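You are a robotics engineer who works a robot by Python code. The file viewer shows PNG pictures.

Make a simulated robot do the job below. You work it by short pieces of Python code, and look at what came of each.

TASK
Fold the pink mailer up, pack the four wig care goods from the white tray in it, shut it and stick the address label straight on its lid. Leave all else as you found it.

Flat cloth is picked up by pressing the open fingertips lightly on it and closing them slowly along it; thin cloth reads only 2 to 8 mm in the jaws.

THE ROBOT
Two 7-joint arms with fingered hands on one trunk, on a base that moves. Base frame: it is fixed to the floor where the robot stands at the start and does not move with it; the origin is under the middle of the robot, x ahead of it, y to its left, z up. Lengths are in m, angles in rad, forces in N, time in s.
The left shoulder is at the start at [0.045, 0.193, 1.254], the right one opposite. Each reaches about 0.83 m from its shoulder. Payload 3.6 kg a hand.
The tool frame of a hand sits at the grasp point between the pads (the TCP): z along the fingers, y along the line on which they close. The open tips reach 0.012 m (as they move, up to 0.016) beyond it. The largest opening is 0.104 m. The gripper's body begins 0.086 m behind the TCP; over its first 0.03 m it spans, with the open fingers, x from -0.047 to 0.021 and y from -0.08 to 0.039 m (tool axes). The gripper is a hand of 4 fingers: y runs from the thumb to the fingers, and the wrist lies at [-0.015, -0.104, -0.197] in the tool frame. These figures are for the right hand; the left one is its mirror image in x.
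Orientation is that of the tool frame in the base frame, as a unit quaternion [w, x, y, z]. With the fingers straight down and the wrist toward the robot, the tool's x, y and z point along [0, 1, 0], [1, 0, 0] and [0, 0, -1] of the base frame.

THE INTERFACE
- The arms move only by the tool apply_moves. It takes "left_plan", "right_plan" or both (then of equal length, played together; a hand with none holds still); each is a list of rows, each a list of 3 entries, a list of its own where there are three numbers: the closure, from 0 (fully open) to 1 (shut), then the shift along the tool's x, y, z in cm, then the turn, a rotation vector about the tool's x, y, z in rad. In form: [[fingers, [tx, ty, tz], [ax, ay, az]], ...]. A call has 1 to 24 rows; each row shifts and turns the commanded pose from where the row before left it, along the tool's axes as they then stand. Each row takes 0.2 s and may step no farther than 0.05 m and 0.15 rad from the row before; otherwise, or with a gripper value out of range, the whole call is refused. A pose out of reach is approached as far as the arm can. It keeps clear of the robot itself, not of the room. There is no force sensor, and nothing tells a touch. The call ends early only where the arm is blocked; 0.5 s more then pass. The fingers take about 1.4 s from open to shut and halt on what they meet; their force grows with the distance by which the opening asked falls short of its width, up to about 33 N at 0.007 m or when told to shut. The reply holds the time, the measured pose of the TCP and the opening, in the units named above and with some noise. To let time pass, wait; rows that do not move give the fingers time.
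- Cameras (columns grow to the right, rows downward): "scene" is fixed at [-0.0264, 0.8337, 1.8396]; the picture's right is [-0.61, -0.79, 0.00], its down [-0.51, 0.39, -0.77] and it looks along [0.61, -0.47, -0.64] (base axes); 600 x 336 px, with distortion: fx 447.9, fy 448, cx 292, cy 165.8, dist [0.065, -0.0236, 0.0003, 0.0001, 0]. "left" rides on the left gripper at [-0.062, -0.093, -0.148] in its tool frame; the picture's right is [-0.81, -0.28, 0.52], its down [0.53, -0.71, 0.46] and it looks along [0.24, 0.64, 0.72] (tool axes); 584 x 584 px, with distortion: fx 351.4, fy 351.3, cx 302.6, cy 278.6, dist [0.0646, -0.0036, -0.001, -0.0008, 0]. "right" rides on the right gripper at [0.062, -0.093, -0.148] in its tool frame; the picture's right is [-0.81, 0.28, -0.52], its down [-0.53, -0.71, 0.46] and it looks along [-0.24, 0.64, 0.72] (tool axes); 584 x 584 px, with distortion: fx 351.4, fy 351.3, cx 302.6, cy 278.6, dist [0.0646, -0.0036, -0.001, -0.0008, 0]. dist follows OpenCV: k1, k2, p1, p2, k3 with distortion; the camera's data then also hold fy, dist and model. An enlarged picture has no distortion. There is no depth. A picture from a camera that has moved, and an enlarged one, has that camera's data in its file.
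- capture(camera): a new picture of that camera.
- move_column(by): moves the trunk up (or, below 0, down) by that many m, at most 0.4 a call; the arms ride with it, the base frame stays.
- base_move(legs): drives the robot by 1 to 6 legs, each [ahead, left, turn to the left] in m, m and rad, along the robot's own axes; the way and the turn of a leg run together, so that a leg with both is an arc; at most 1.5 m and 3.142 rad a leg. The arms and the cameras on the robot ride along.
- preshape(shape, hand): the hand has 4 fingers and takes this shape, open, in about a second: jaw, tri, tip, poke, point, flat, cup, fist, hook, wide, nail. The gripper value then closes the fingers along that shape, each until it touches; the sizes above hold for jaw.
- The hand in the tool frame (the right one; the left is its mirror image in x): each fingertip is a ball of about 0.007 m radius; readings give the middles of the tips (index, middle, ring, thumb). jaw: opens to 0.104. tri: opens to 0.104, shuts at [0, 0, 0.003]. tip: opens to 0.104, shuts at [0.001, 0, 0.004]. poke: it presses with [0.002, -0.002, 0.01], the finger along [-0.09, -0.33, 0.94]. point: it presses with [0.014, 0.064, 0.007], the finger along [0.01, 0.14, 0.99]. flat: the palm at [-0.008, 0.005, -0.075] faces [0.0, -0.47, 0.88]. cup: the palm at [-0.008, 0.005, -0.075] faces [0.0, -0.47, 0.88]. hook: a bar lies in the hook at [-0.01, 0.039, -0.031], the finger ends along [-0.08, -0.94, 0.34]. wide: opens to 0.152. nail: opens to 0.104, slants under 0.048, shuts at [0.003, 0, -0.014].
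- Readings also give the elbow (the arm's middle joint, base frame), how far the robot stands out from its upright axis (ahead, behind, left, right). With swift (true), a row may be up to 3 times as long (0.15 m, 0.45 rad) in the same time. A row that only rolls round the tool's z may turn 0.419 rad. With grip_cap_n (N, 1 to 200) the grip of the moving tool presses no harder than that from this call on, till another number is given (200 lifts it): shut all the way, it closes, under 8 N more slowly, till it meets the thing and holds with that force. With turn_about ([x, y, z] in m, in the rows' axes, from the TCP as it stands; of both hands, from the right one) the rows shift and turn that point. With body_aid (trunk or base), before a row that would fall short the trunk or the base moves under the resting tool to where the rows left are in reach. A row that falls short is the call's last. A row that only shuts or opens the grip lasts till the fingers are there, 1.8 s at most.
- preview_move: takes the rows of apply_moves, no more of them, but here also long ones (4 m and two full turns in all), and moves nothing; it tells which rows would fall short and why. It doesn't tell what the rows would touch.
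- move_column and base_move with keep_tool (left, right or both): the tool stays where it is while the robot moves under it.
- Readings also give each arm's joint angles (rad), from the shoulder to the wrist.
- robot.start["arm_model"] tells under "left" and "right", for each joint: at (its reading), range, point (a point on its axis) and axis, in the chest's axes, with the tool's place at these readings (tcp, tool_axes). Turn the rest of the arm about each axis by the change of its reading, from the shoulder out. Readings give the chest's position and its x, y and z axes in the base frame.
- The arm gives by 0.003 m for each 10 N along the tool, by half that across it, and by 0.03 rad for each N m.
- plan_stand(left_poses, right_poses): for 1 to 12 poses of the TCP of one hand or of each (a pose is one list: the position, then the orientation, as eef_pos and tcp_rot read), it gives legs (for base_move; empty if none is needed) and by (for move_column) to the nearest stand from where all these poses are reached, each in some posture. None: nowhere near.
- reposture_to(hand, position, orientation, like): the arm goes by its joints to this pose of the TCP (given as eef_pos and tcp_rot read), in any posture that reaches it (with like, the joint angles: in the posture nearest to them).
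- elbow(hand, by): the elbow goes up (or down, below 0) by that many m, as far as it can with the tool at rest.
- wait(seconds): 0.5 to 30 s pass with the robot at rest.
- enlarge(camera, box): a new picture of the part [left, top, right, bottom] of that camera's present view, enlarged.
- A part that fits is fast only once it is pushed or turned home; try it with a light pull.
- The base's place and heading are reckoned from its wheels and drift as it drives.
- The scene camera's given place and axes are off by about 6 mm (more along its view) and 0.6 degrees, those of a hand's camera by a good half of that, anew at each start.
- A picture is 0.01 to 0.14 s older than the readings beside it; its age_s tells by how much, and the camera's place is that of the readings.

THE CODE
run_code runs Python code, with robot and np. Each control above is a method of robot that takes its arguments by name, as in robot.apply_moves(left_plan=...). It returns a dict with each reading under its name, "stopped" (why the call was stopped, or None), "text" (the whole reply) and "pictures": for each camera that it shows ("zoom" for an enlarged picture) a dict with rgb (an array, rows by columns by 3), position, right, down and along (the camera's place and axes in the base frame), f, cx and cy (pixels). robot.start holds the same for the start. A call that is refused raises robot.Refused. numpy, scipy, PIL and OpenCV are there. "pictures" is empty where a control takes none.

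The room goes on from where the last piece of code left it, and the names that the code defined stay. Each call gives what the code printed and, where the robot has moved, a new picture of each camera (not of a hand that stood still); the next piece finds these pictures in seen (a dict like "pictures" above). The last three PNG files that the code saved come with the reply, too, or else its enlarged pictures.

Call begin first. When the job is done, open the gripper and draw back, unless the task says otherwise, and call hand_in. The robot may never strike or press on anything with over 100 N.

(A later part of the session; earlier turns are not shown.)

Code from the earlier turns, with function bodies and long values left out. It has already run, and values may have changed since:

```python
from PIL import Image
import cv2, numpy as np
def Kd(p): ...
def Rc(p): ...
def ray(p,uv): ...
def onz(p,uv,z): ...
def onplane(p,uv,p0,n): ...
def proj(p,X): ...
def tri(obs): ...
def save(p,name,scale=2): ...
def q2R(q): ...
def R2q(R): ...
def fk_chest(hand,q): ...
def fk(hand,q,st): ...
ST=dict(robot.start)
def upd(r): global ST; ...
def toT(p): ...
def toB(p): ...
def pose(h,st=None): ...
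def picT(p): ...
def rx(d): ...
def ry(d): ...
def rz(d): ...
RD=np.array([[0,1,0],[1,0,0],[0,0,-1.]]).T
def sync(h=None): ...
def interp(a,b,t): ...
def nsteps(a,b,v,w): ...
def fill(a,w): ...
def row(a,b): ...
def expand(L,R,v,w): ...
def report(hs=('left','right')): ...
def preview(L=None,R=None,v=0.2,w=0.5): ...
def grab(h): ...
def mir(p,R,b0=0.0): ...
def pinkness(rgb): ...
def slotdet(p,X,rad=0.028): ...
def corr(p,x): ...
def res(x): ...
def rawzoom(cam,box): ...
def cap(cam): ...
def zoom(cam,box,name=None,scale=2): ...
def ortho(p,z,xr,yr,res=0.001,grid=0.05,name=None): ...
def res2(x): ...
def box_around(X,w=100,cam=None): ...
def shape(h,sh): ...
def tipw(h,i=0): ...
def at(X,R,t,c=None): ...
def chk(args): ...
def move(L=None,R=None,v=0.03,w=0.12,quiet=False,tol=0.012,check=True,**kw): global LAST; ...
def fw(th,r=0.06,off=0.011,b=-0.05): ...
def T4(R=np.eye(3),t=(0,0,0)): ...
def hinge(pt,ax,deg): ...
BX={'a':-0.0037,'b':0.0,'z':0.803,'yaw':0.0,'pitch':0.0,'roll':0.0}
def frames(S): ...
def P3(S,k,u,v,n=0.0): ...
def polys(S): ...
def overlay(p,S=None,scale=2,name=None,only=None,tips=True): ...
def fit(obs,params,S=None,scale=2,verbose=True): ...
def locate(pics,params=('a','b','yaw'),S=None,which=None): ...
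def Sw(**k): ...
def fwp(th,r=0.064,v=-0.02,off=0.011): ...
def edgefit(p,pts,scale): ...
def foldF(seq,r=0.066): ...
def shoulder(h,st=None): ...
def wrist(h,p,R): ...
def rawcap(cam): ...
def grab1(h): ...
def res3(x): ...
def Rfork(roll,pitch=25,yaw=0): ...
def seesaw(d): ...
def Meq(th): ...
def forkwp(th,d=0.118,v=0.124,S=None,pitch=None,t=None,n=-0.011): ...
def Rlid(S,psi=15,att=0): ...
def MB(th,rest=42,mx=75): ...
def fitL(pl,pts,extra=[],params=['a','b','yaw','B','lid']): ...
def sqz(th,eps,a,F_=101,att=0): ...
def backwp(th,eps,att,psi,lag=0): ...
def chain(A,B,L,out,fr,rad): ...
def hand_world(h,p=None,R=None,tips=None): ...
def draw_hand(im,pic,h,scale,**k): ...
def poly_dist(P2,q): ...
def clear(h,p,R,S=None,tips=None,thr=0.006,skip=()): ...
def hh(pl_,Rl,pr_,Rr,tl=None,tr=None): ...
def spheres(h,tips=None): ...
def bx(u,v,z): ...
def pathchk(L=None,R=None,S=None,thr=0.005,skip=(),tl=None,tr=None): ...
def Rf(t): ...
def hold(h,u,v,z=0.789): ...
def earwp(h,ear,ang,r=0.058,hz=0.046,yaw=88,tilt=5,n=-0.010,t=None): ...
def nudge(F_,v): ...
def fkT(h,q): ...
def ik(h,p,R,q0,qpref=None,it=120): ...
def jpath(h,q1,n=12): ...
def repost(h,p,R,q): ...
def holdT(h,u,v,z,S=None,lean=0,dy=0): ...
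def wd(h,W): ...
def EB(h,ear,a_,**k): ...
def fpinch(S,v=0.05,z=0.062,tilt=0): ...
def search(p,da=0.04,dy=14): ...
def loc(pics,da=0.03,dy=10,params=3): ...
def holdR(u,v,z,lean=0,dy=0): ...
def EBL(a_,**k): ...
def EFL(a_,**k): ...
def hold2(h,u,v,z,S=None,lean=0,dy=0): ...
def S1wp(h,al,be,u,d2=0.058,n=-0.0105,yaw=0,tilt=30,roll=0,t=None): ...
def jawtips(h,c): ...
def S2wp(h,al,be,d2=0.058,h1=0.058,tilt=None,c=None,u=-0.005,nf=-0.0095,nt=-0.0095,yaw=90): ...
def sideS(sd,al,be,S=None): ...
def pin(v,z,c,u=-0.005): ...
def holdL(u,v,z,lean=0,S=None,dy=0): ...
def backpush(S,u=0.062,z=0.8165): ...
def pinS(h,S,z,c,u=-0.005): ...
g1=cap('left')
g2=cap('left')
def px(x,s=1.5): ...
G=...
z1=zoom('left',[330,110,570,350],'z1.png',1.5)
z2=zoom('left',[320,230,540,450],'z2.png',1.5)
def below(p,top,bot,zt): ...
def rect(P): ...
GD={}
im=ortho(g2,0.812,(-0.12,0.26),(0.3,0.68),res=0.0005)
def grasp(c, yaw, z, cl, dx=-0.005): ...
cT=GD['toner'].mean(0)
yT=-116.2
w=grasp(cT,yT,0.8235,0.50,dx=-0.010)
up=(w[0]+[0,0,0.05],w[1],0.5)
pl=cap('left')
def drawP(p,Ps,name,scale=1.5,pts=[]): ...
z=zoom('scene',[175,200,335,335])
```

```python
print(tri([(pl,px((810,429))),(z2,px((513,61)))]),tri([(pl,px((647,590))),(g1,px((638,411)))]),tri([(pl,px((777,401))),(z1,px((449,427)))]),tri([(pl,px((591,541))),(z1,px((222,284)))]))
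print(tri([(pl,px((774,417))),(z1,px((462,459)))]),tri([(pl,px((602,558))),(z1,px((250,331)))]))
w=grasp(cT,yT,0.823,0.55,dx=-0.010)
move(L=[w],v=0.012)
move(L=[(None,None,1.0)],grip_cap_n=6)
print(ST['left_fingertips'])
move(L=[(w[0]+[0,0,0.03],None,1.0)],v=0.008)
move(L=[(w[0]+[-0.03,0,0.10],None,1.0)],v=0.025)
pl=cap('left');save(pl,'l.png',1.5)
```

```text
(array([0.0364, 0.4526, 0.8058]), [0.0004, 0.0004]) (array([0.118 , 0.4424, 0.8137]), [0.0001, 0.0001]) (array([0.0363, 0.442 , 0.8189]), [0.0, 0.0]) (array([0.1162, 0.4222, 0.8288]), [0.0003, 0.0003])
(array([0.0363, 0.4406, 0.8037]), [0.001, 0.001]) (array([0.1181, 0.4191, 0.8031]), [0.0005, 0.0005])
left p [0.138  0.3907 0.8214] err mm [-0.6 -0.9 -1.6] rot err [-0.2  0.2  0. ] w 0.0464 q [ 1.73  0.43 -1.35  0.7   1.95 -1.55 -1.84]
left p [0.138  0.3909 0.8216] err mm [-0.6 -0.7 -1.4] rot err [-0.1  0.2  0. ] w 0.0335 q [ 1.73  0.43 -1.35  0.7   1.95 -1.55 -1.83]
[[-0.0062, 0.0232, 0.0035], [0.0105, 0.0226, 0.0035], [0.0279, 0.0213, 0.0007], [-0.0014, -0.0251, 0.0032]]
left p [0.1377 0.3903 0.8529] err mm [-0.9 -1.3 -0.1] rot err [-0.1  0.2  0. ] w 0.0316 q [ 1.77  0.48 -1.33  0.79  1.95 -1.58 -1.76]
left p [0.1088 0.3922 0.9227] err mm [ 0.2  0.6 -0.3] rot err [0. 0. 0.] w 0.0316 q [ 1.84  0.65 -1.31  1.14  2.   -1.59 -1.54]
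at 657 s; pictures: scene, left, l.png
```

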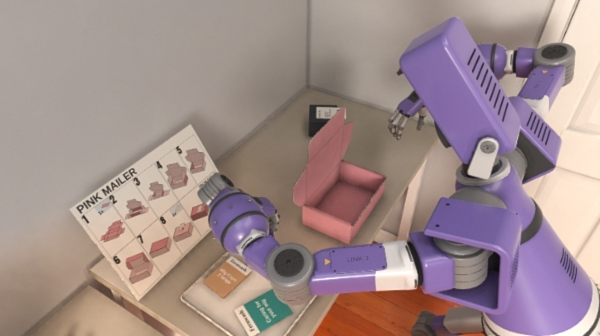

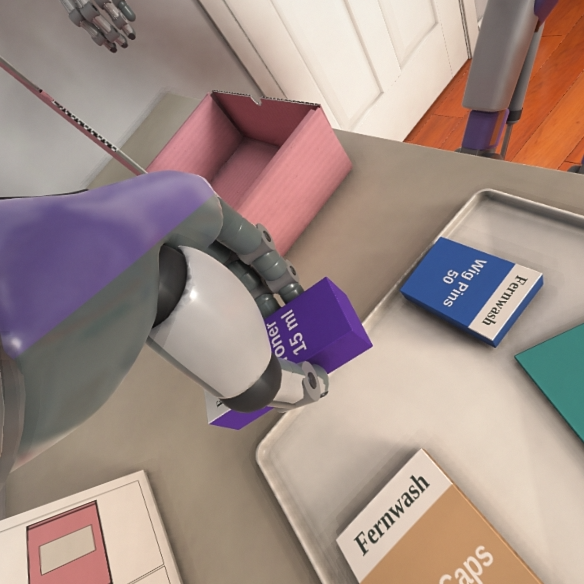

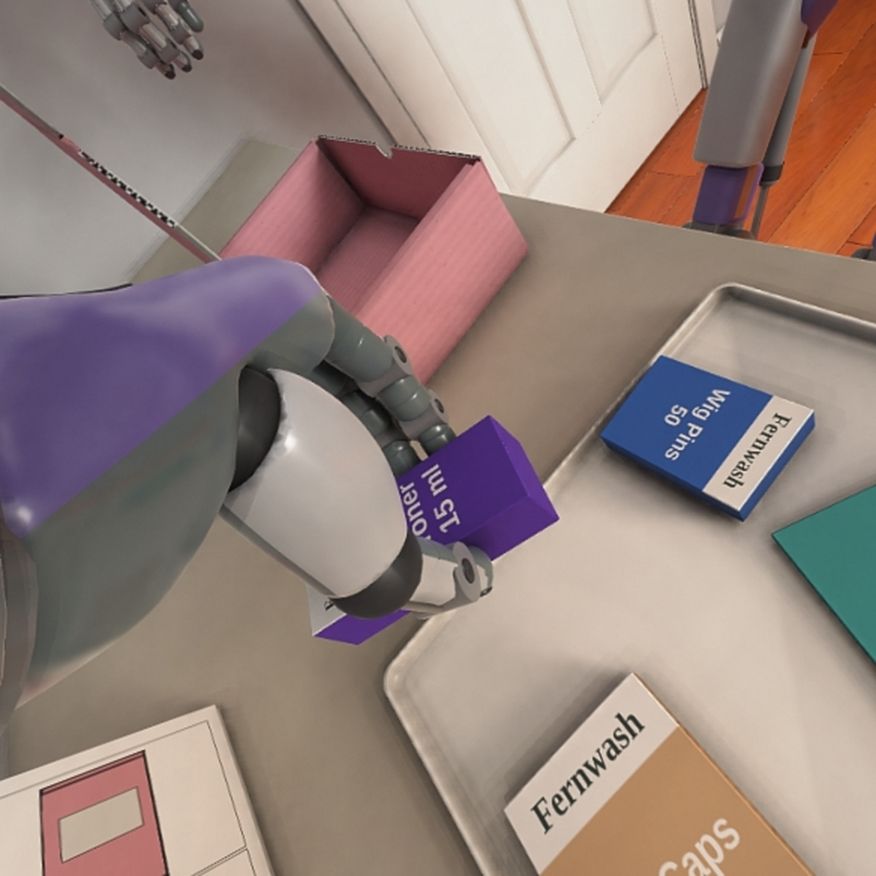

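```python
Rb=rz(BX['yaw']-90)@RD
WP=[(bx(-0.005,0.27,0.935),Rb,1.0),(bx(-0.002,0.068,0.93),Rb,1.0),(bx(0.003,0.068,0.84),Rb,1.0)]
tl=ST['left_fingertips'];pathchk(L=WP,tl=tl)
move(L=WP,v=0.025)
pl=cap('left');overlay(pl,scale=1.5,name='l.png')
move(L=[(bx(0.003,0.068,0.8215),Rb,1.0)],v=0.006)
move(L=[(None,None,0.58)])
move(L=[(bx(0.003,0.068,0.93),Rb,0.58)],v=0.025)
pl=cap('left');overlay(pl,scale=1.5,name='l2.png')
```

```text
clear: {'l:iL': (2.0, 't_4', '22/22'), 'l:sL': (4.0, 't_3', '22/22')} hands f1_3-f1_5 232
left p [0.0115 0.1523 0.839 ] err mm [-1.5 -0.7 -1. ] rot err [0.2 0.3 0.2] w 0.0309 q [ 1.69  0.43 -1.52  1.68  1.47 -0.9  -0.4 ]
left p [0.0127 0.1516 0.8205] err mm [-0.3 -1.4 -1. ] rot err [0.3 0.3 0.2] w 0.0309 q [ 1.66  0.42 -1.53  1.66  1.45 -0.88 -0.42]
left p [0.0124 0.153  0.8214] err mm [-0.6  0.  -0.1] rot err [0.2 0.3 0.2] w 0.045 q [ 1.66  0.42 -1.53  1.66  1.45 -0.88 -0.42]
left p [0.0124 0.1534 0.9292] err mm [-0.6  0.4 -0.8] rot err [0.2 0.2 0.2] w 0.0444 q [ 1.84  0.44 -1.42  1.77  1.57 -1.04 -0.3 ]
at 666 s; pictures: scene, left, l.png, l2.png
```

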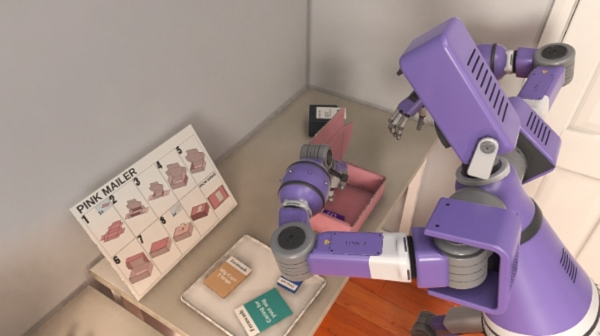

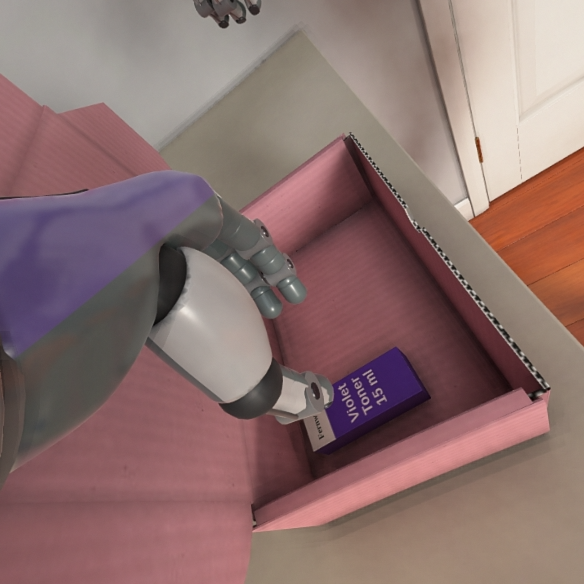

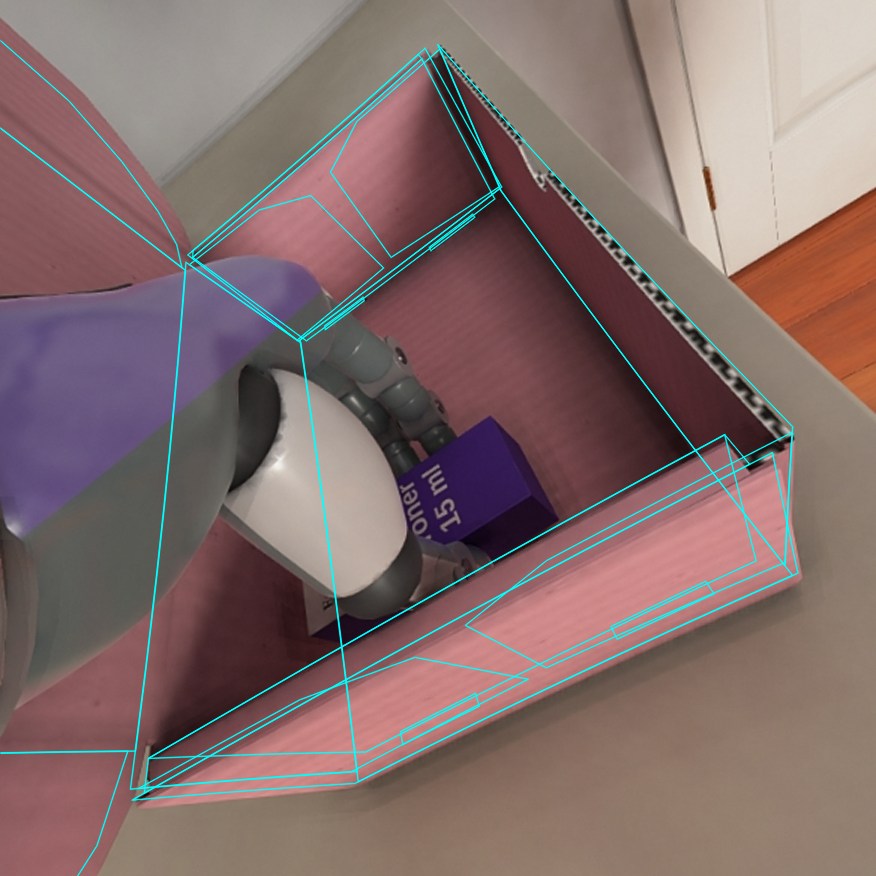

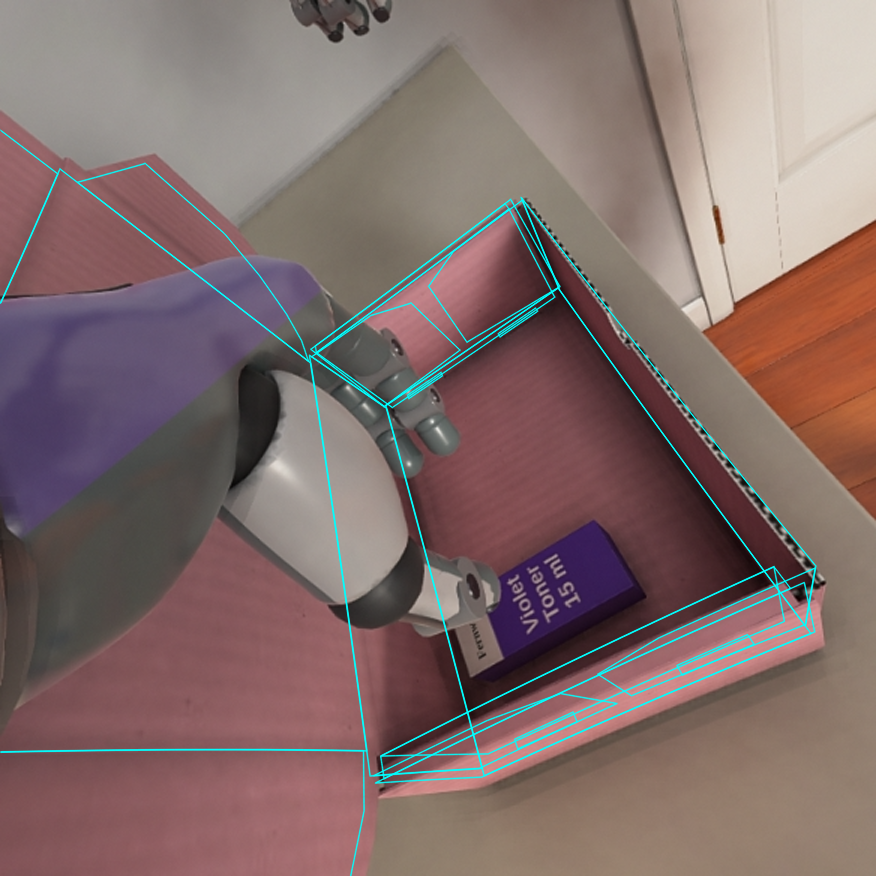

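```python
fit([(pl,'base',(-0.08,0.1265,-0.002),(822,647)),(pl,'oL',(0.08,0.205,-0.002),(379,797)),(pl,'F',(-0.1585,-0.122,-0.001),(523,200)),(pl,'F',(-0.1585,0.122,-0.001),(824,583))],['a','b','yaw'],scale=1.5)
GD['book']=rect([onz(z2,px(x),0.8065) for x in [(513,61),(789,340),(258,668),(88,355)]])
del GD['toner']
cB=GD['book'].mean(0);w=grasp(cB,-26.0,0.8125,0.0,dx=-0.004)
move(L=[(bx(0,0.25,0.94),Rb,0.2),(w[0]+[0,0,0.06],w[1],0.0),(w[0]+[0,0,0.015],w[1],0.0)])
pl=cap('left');drawP(pl,GD.values(),'l.png',pts=[w[0]+w[1]@np.array(t)-[0,0,0.006] for t in ST['left_fingertips']]);print(ST['left_fingertips'])
```

```text
{'a': np.float64(0.0108), 'b': np.float64(0.0885), 'yaw': np.float64(-0.1918)} res mm [0.3 2.3 0.8 2. ]
c [0.0232 0.5287 0.8065] e1 0.0893 @154.0 e2 0.1241 @63.9
[[0.036, 0.4534], [-0.0443, 0.4927], [0.0104, 0.6039], [0.0906, 0.565]]
left p [0.0196 0.5239 0.8262] err mm [-1.8 -1.3 -1.3] rot err [0.1 0.3 0.1] w 0.1025 q [ 1.47  1.42 -1.41  2.02  1.1  -0.61  0.31]
[[-0.0059, 0.0557, 0.0039], [0.011, 0.0594, 0.0049], [0.0283, 0.0596, -0.0004], [0.0001, -0.0604, 0.0017]]
at 670 s; pictures: scene, left, l.png
```

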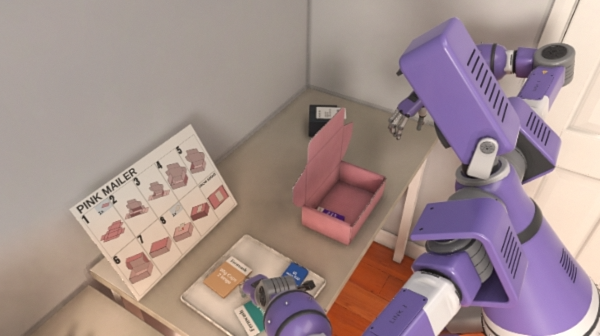

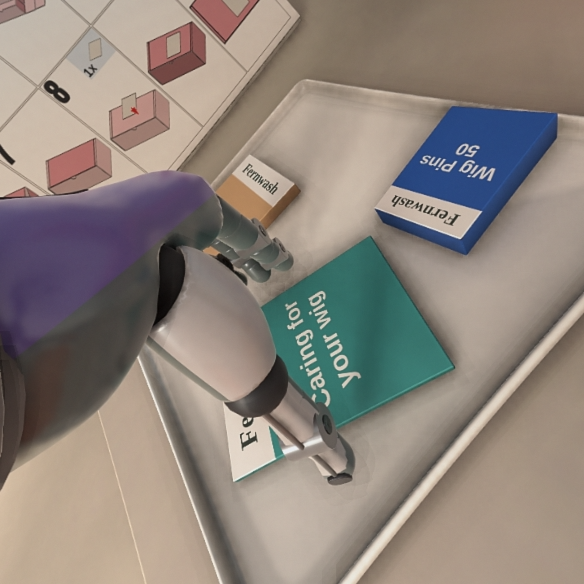

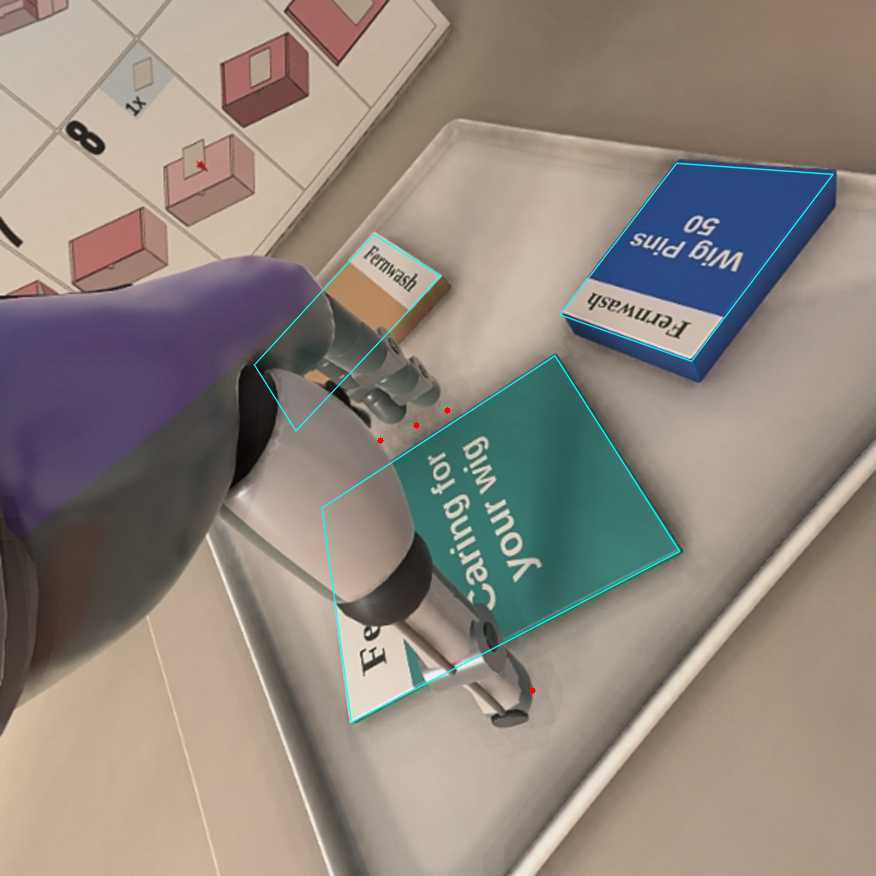

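```python
Rg=w[1]@rx(-0.8);pg=w[0]+[0.0015,0.001,0]
move(L=[(pg+[0,0,0.004],Rg,0.0)],v=0.005);move(L=[(pg+[0,0,0.0],Rg,0.0)],v=0.003)
move(L=[(None,None,1.0)],grip_cap_n=6);upd(robot.wait(seconds=0.5));report(['left'])
print(ST['left_fingertips'])
zoom('left',[220,200,480,500],'z1.png',1.4)
move(L=[(pg+[0,0,0.02],Rg,1.0)],v=0.005)
zoom('left',[200,200,500,520],'z2.png',1.4)
```

```text
left p [0.021  0.5249 0.8149] err mm [-1.9 -1.2 -1.6] rot err [ 0.3  0.3 -0.1] w 0.1025 q [ 1.44  1.41 -1.42  2.    1.06 -0.56  0.33]
left p [0.0225 0.526  0.8131] err mm [-0.4 -0.2  0.6] rot err [ 0.2 -0.3 -0.1] w 0.1025 q [ 1.44  1.41 -1.42  2.    1.05 -0.55  0.33]
left p [0.0228 0.5255 0.8132] err mm [-0.1 -0.6  0.7] rot err [ 0.1 -0.2 -0.1] w 0.09 q [ 1.44  1.4  -1.42  2.    1.06 -0.55  0.33]
left p [0.0243 0.5258 0.8159] err mm [ 1.3 -0.3  3.4] rot err [ 0.1 -0.1 -0.1] w 0.0868 q [ 1.44  1.4  -1.42  2.    1.06 -0.56  0.33]
[[-0.0059, 0.0551, 0.0035], [0.0109, 0.0509, 0.0035], [0.0281, 0.0465, 0.0004], [-0.0001, -0.0512, 0.0017]]
left p [0.0232 0.5262 0.8327] err mm [0.3 0.1 0.2] rot err [ 0.3  0.3 -0.1] w 0.0769 q [ 1.46  1.43 -1.4   2.02  1.11 -0.6   0.3 ]
at 674 s; pictures: scene, left, z1.png, z2.png
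```

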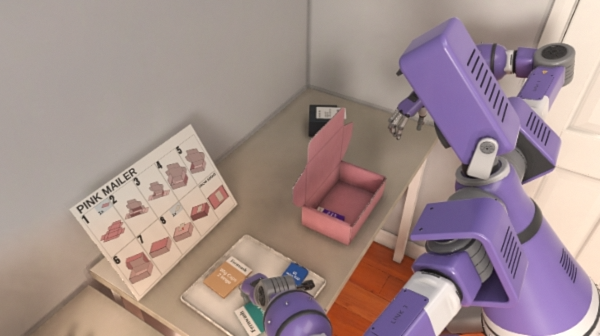

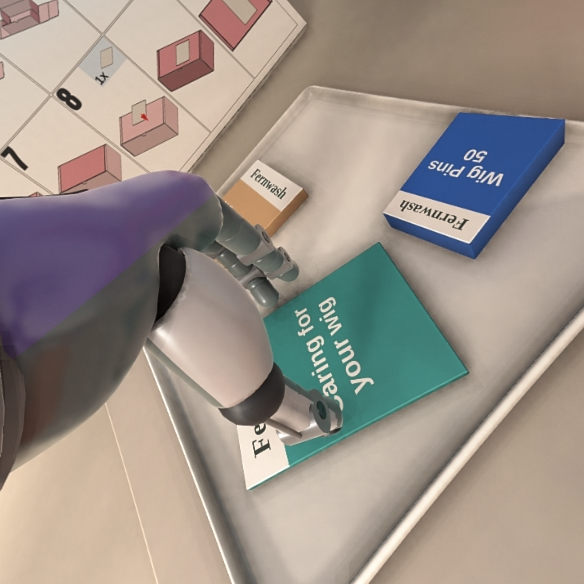

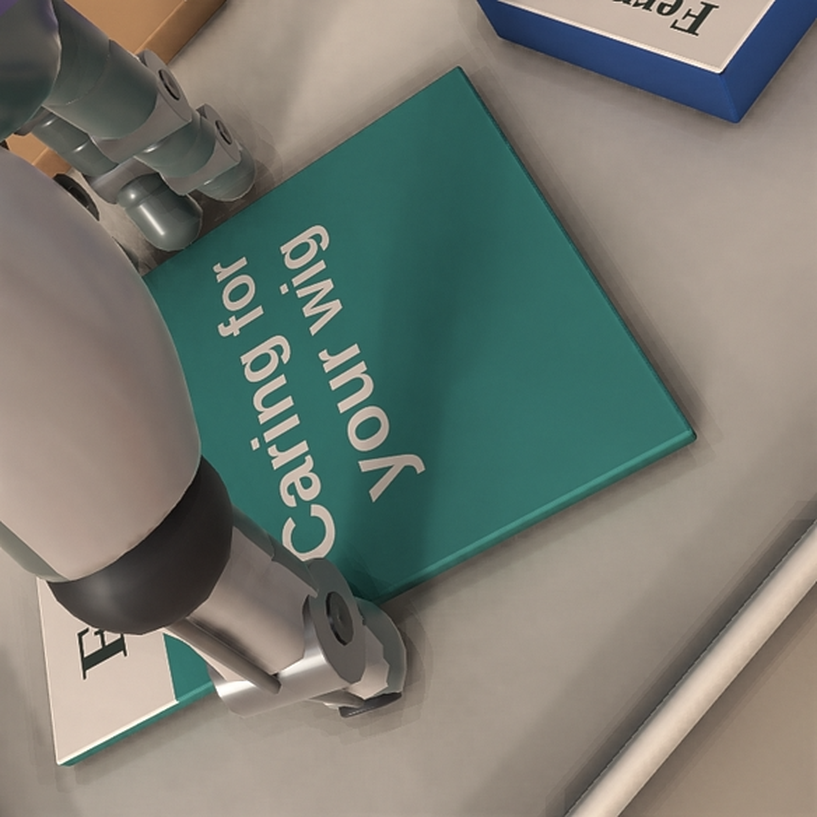

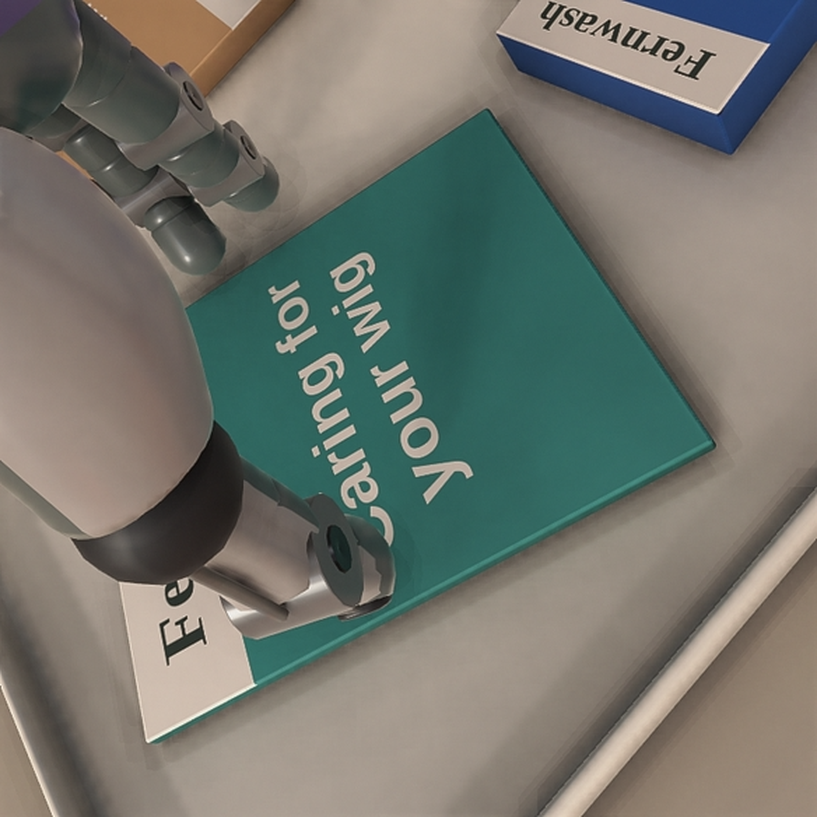

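```python
move(L=[(pose('left')[0]+[0,0,0.05],None,0.2)],grip_cap_n=9)
shape('left','wide');move(L=[(None,None,0.18)])
cC=GD['caps'].mean(0);w=grasp(cC,-97.8,0.8135,0.18,dx=-0.005)
print(preview(L=[(w[0]+[0,0,0.06],w[1],0.18),w])[:100])
move(L=[(w[0]+[0,0,0.06],w[1],0.18),(w[0]+[0,0,0.015],w[1],0.18)])
pl=cap('left');drawP(pl,GD.values(),'l.png',pts=[w[0]+w[1]@np.array(t) for t in ST['left_fingertips']]);print(ST['left_fingertips'])
```

```text
left p [0.0232 0.5275 0.8809] err mm [-0.   1.3 -1.8] rot err [-0.1  0.   0.1] w 0.0865 q [ 1.53  1.48 -1.32  2.09  1.24 -0.7   0.25]
left p [0.0232 0.5272 0.8805] err mm [-0.1  1.  -2.2] rot err [-0.1  0.   0.1] w 0.123 q [ 1.53  1.48 -1.32  2.09  1.24 -0.7   0.25]
every row is in reach
left fingertips at the last pose, as now bent (base frame): [[0.681, 0.446, 0.
left p [0.1573 0.49   0.827 ] err mm [-0.9 -1.1 -1.5] rot err [-0.   0.4  0.4] w 0.1236 q [ 1.73  0.54 -1.26  0.52  1.95 -1.53 -1.81]
[[-0.0062, 0.0689, -0.0032], [0.011, 0.0692, -0.0021], [0.0279, 0.0694, -0.0059], [0.0, -0.0688, -0.005]]
at 683 s; pictures: scene, left, l.png
```

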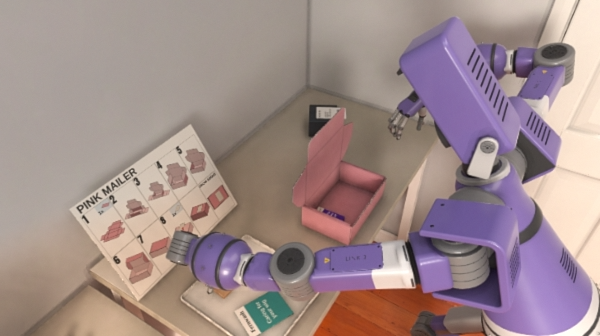

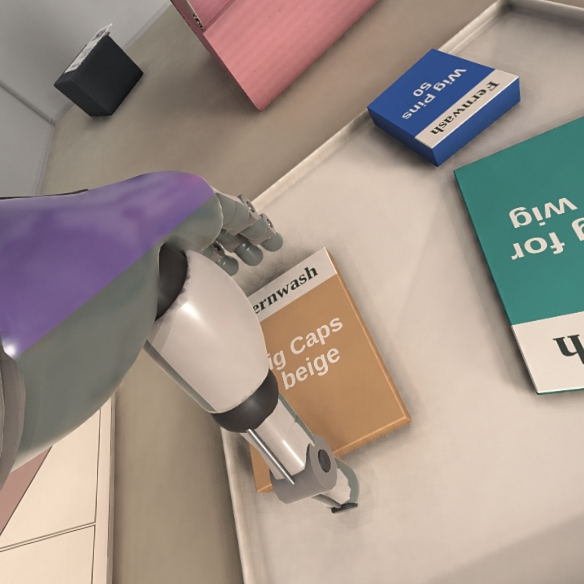

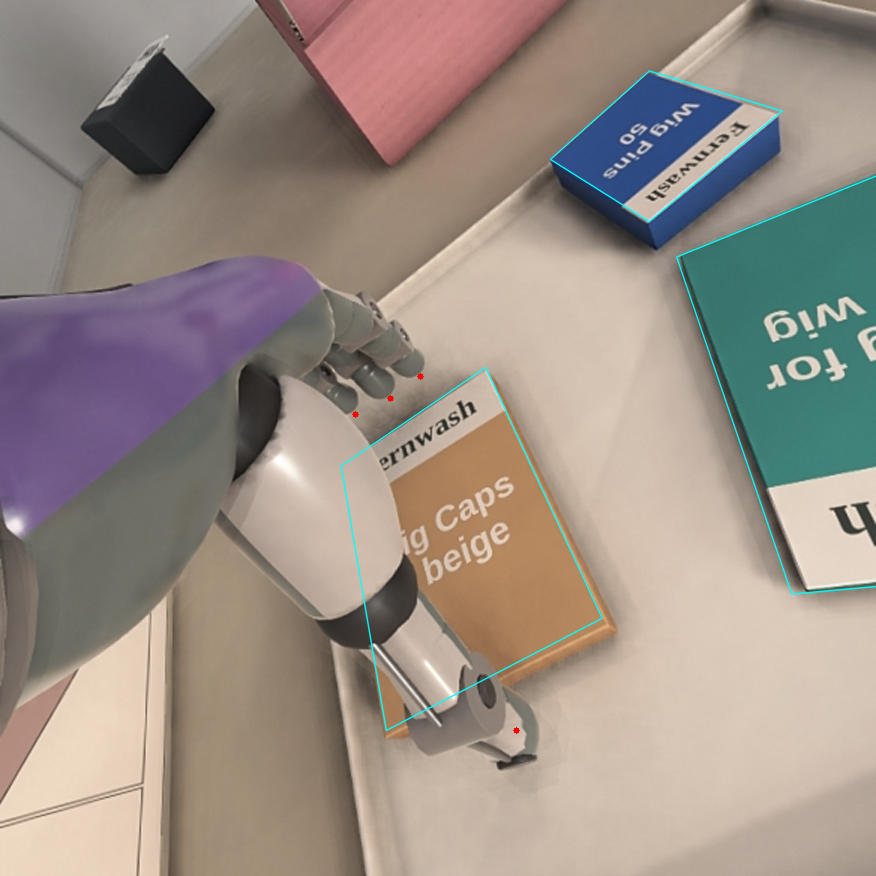

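```python
Rg=w[1]@rx(-0.8);pg=w[0]+[0.001,0.002,-0.001]
move(L=[(pg,Rg,0.18)],v=0.005)
move(L=[(None,None,1.0)],grip_cap_n=9);upd(robot.wait(seconds=0.5));report(['left'])
print(ST['left_fingertips'])
move(L=[(pg+[0,0,0.025],Rg,1.0)],v=0.006)
zoom('left',[180,200,500,560],'z2.png',1.4)
```

```text
left p [0.1591 0.4915 0.8109] err mm [-0.2 -1.5 -1.6] rot err [-0.1  0.2  0.1] w 0.1236 q [ 1.73  0.44 -1.25  0.3   1.95 -1.56 -1.94]
left p [0.1584 0.4921 0.8135] err mm [-0.9 -0.9  1. ] rot err [-0.4  0.2  0.2] w 0.1071 q [ 1.73  0.44 -1.25  0.3   1.95 -1.57 -1.94]
left p [0.1578 0.4914 0.8136] err mm [-1.5 -1.7  1.1] rot err [-0.3  0.3  0. ] w 0.1062 q [ 1.73  0.44 -1.25  0.3   1.95 -1.57 -1.94]
[[-0.006, 0.0614, 0.0025], [0.0104, 0.061, 0.0027], [0.0277, 0.0608, -0.0001], [0.0003, -0.0609, 0.001]]
left p [0.1584 0.4924 0.8363] err mm [-0.9 -0.7 -1.2] rot err [0.1 0.4 0. ] w 0.1049 q [ 1.74  0.53 -1.24  0.49  1.94 -1.56 -1.82]
at 688 s; pictures: scene, left, z2.png
```

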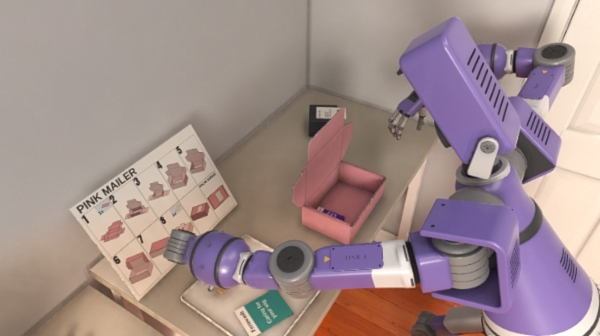

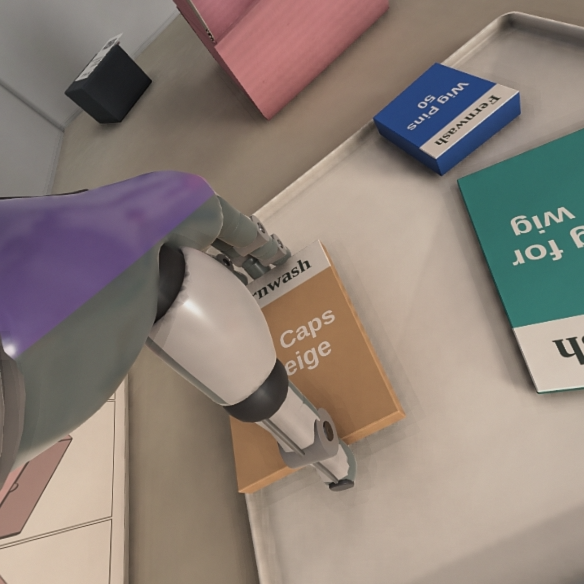

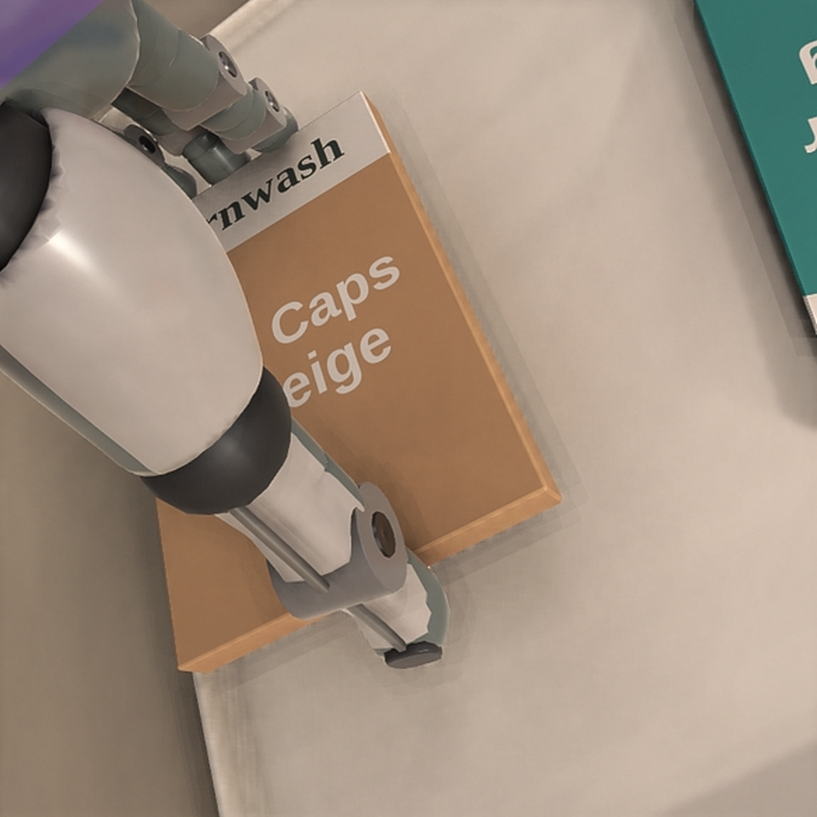

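```python
Rb=rz(BX['yaw']-90)@RD@rx(-0.8)
WP=[(pg+[-0.04,-0.01,0.09],Rg,1.0),(bx(-0.005,0.27,0.93),Rb,1.0),(bx(0.0,-0.032,0.93),Rb,1.0),(bx(0.005,-0.032,0.83),Rb,1.0)]
tl=ST['left_fingertips'];pathchk(L=WP,tl=tl)
move(L=WP,v=0.022)
pl=cap('left');overlay(pl,scale=1.5,name='l.png')
```

```text
clear: {} hands f1_3-f1_5 131
left p [0.0159 0.0565 0.8286] err mm [ 0.2  0.  -1.4] rot err [-0.3  0.2 -0.1] w 0.1064 q [ 1.7   0.14 -1.55  1.43  1.44 -0.86 -0.36]
at 695 s; pictures: scene, left, l.png
```

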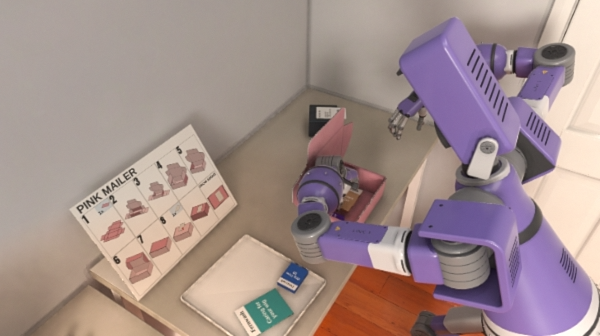

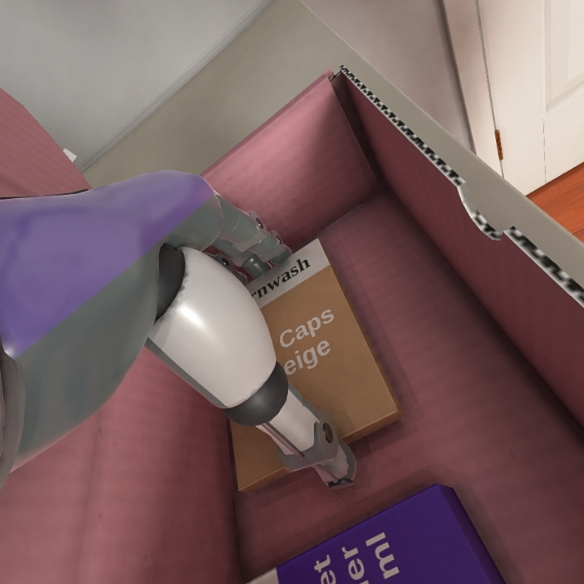

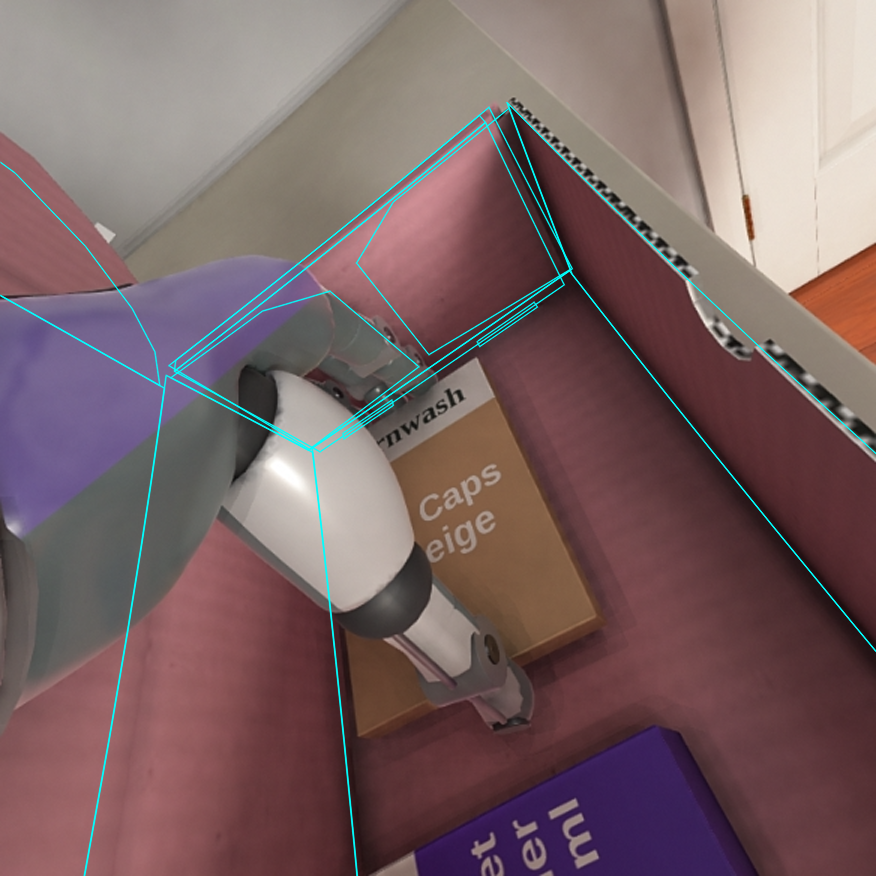

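```python
move(L=[(bx(0.005,-0.032,0.815),Rb,1.0)],v=0.005)
move(L=[(None,None,0.24)])
move(L=[(bx(0.003,-0.031,0.84),Rb,0.24)],v=0.01)
move(L=[(bx(0.0,-0.03,0.93),Rb,0.24)])
pl=cap('left');overlay(pl,scale=1.5,name='l0.png',only=['base','F','B'])
del GD['caps']
move(L=[(bx(0.0,0.22,0.93),rz(-50)@RD,0.3)])
shape('left','jaw')
cP=GD['pins'].mean(0);w=grasp(cP,0,0.8165,0.3,dx=-0.005)
move(L=[(w[0]+[0,0,0.07],w[1],0.3),(w[0]+[0,0,0.02],w[1],0.3)])
pl=cap('left');drawP(pl,GD.values(),'l.png',pts=[w[0]+w[1]@np.array(t) for t in ST['left_fingertips']])
```

```text
left p [0.0167 0.0542 0.8136] err mm [ 1.1 -2.2 -1.4] rot err [-0.3  0.2 -0.1] w 0.0993 q [ 1.69  0.13 -1.58  1.4   1.45 -0.82 -0.38]
left p [0.0167 0.0544 0.8137] err mm [ 1.1 -2.  -1.3] rot err [-0.3  0.2 -0.1] w 0.1145 q [ 1.69  0.13 -1.58  1.4   1.45 -0.82 -0.38]
left p [0.013  0.057  0.8383] err mm [-0.7 -0.4 -1.7] rot err [-0.3  0.2 -0.1] w 0.1146 q [ 1.73  0.15 -1.56  1.46  1.45 -0.86 -0.34]
left p [0.0111 0.058  0.9281] err mm [ 0.5 -0.5 -1.9] rot err [0.1 0.4 0. ] w 0.1146 q [ 1.87  0.17 -1.48  1.56  1.53 -0.99 -0.23]
left p [0.0103 0.309  0.9283] err mm [-1.2  0.6 -1.7] rot err [ 0.1  0.4 -0.1] w 0.105 q [ 1.83  0.97 -1.46  2.21  1.17 -0.99  0.43]
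left p [0.0095 0.398  0.8354] err mm [ 0.6 -1.8 -1.1] rot err [-0.2  0.3  0.2] w 0.0734 q [ 1.57  1.06 -1.53  2.3   0.49 -1.28  1.4 ]
at 705 s; pictures: scene, left, l0.png, l.png
```

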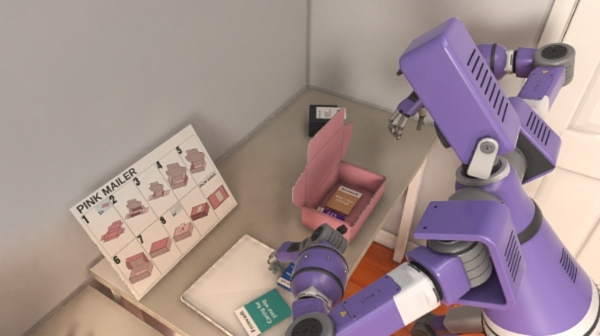

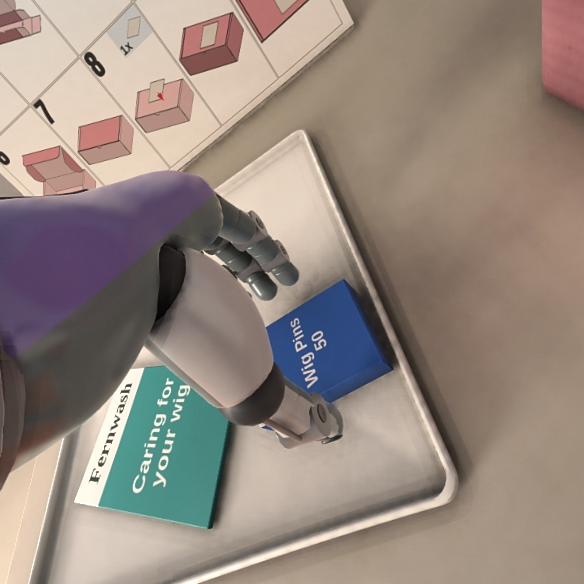

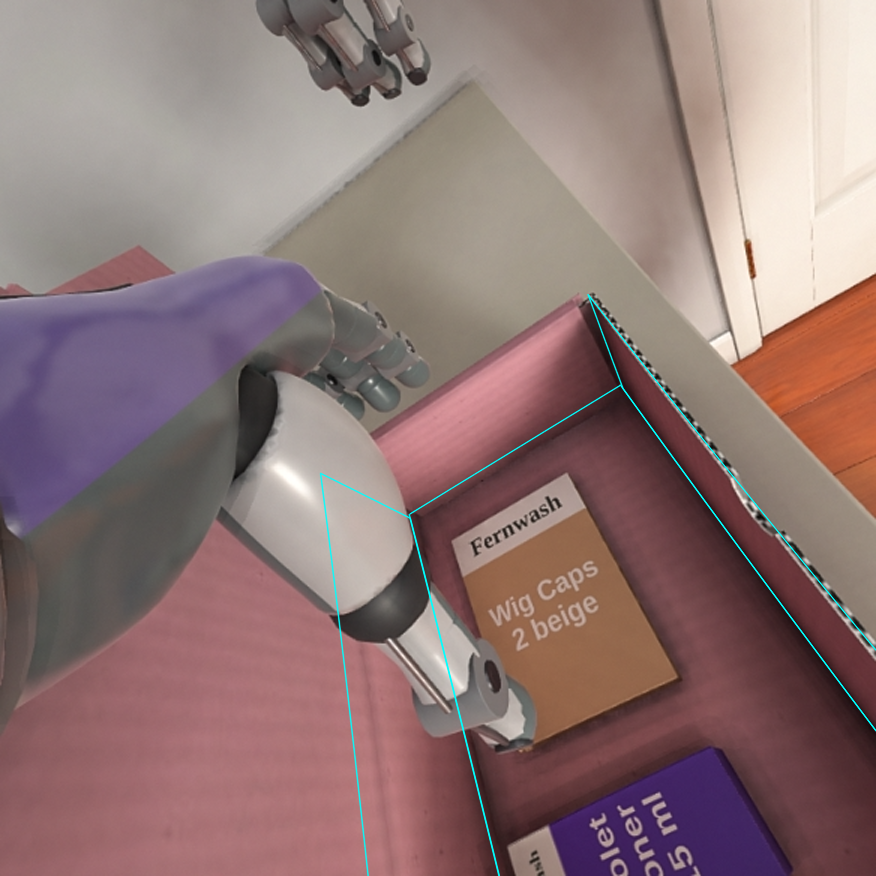

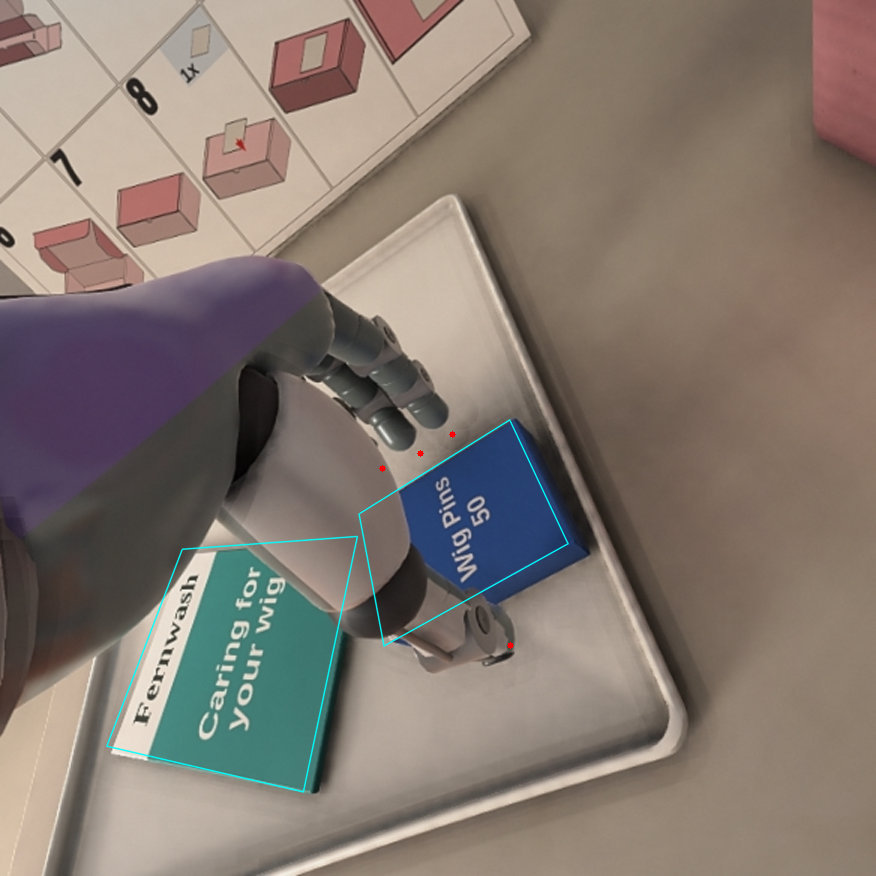

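```python
pg=w[0]+[-0.001,0.001,0.001];Rg=w[1]@rx(-0.5)
move(L=[(pg,Rg,0.3)],v=0.006)
move(L=[(None,None,1.0)],grip_cap_n=9);upd(robot.wait(seconds=0.5));report(['left']);zg=pose('left')[0][2]
move(L=[(pg+[0,0,0.025],Rg,1.0)],v=0.007)
assert 0.045<ST['left_width']<0.06
Rb=rz(BX['yaw']-90)@RD@rx(-0.5)
WP=[(pg+[0,-0.02,0.11],rz(-30)@RD,1.0),(bx(-0.005,0.22,0.93),Rb,1.0),(bx(0.0,-0.033,0.93),Rb,1.0),(bx(0.005,-0.033,0.845),Rb,1.0)]
tl=ST['left_fingertips'];pathchk(L=WP,tl=tl)
move(L=WP,v=0.025)
pl=cap('left');overlay(pl,scale=1.5,name='l.png',only=['base','F','B'])
```

```text
left p [0.0084 0.4002 0.8167] err mm [ 0.5 -0.7 -0.8] rot err [0.1 0.2 0.1] w 0.0733 q [ 1.52  1.05 -1.55  2.27  0.42 -1.26  1.42]
left p [0.0083 0.4002 0.8168] err mm [ 0.4 -0.6 -0.7] rot err [0.1 0.2 0.1] w 0.0495 q [ 1.52  1.05 -1.55  2.27  0.42 -1.26  1.42]
left p [0.0084 0.4002 0.8169] err mm [ 0.5 -0.7 -0.6] rot err [0.1 0.2 0.1] w 0.049 q [ 1.52  1.05 -1.55  2.27  0.42 -1.26  1.42]
left p [0.0073 0.3989 0.8419] err mm [-0.5 -2.  -0.6] rot err [0.1 0.2 0.1] w 0.0488 q [ 1.59  1.07 -1.54  2.32  0.49 -1.29  1.41]
clear: {} hands f0_3-f1_5 137
left p [0.0164 0.0547 0.8451] err mm [ 0.7 -0.8  0.1] rot err [-0.1  0.4  0.2] w 0.0481 q [ 1.77  0.13 -1.6   1.44  1.49 -0.84 -0.33]
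at 717 s; pictures: scene, left, l.png
```

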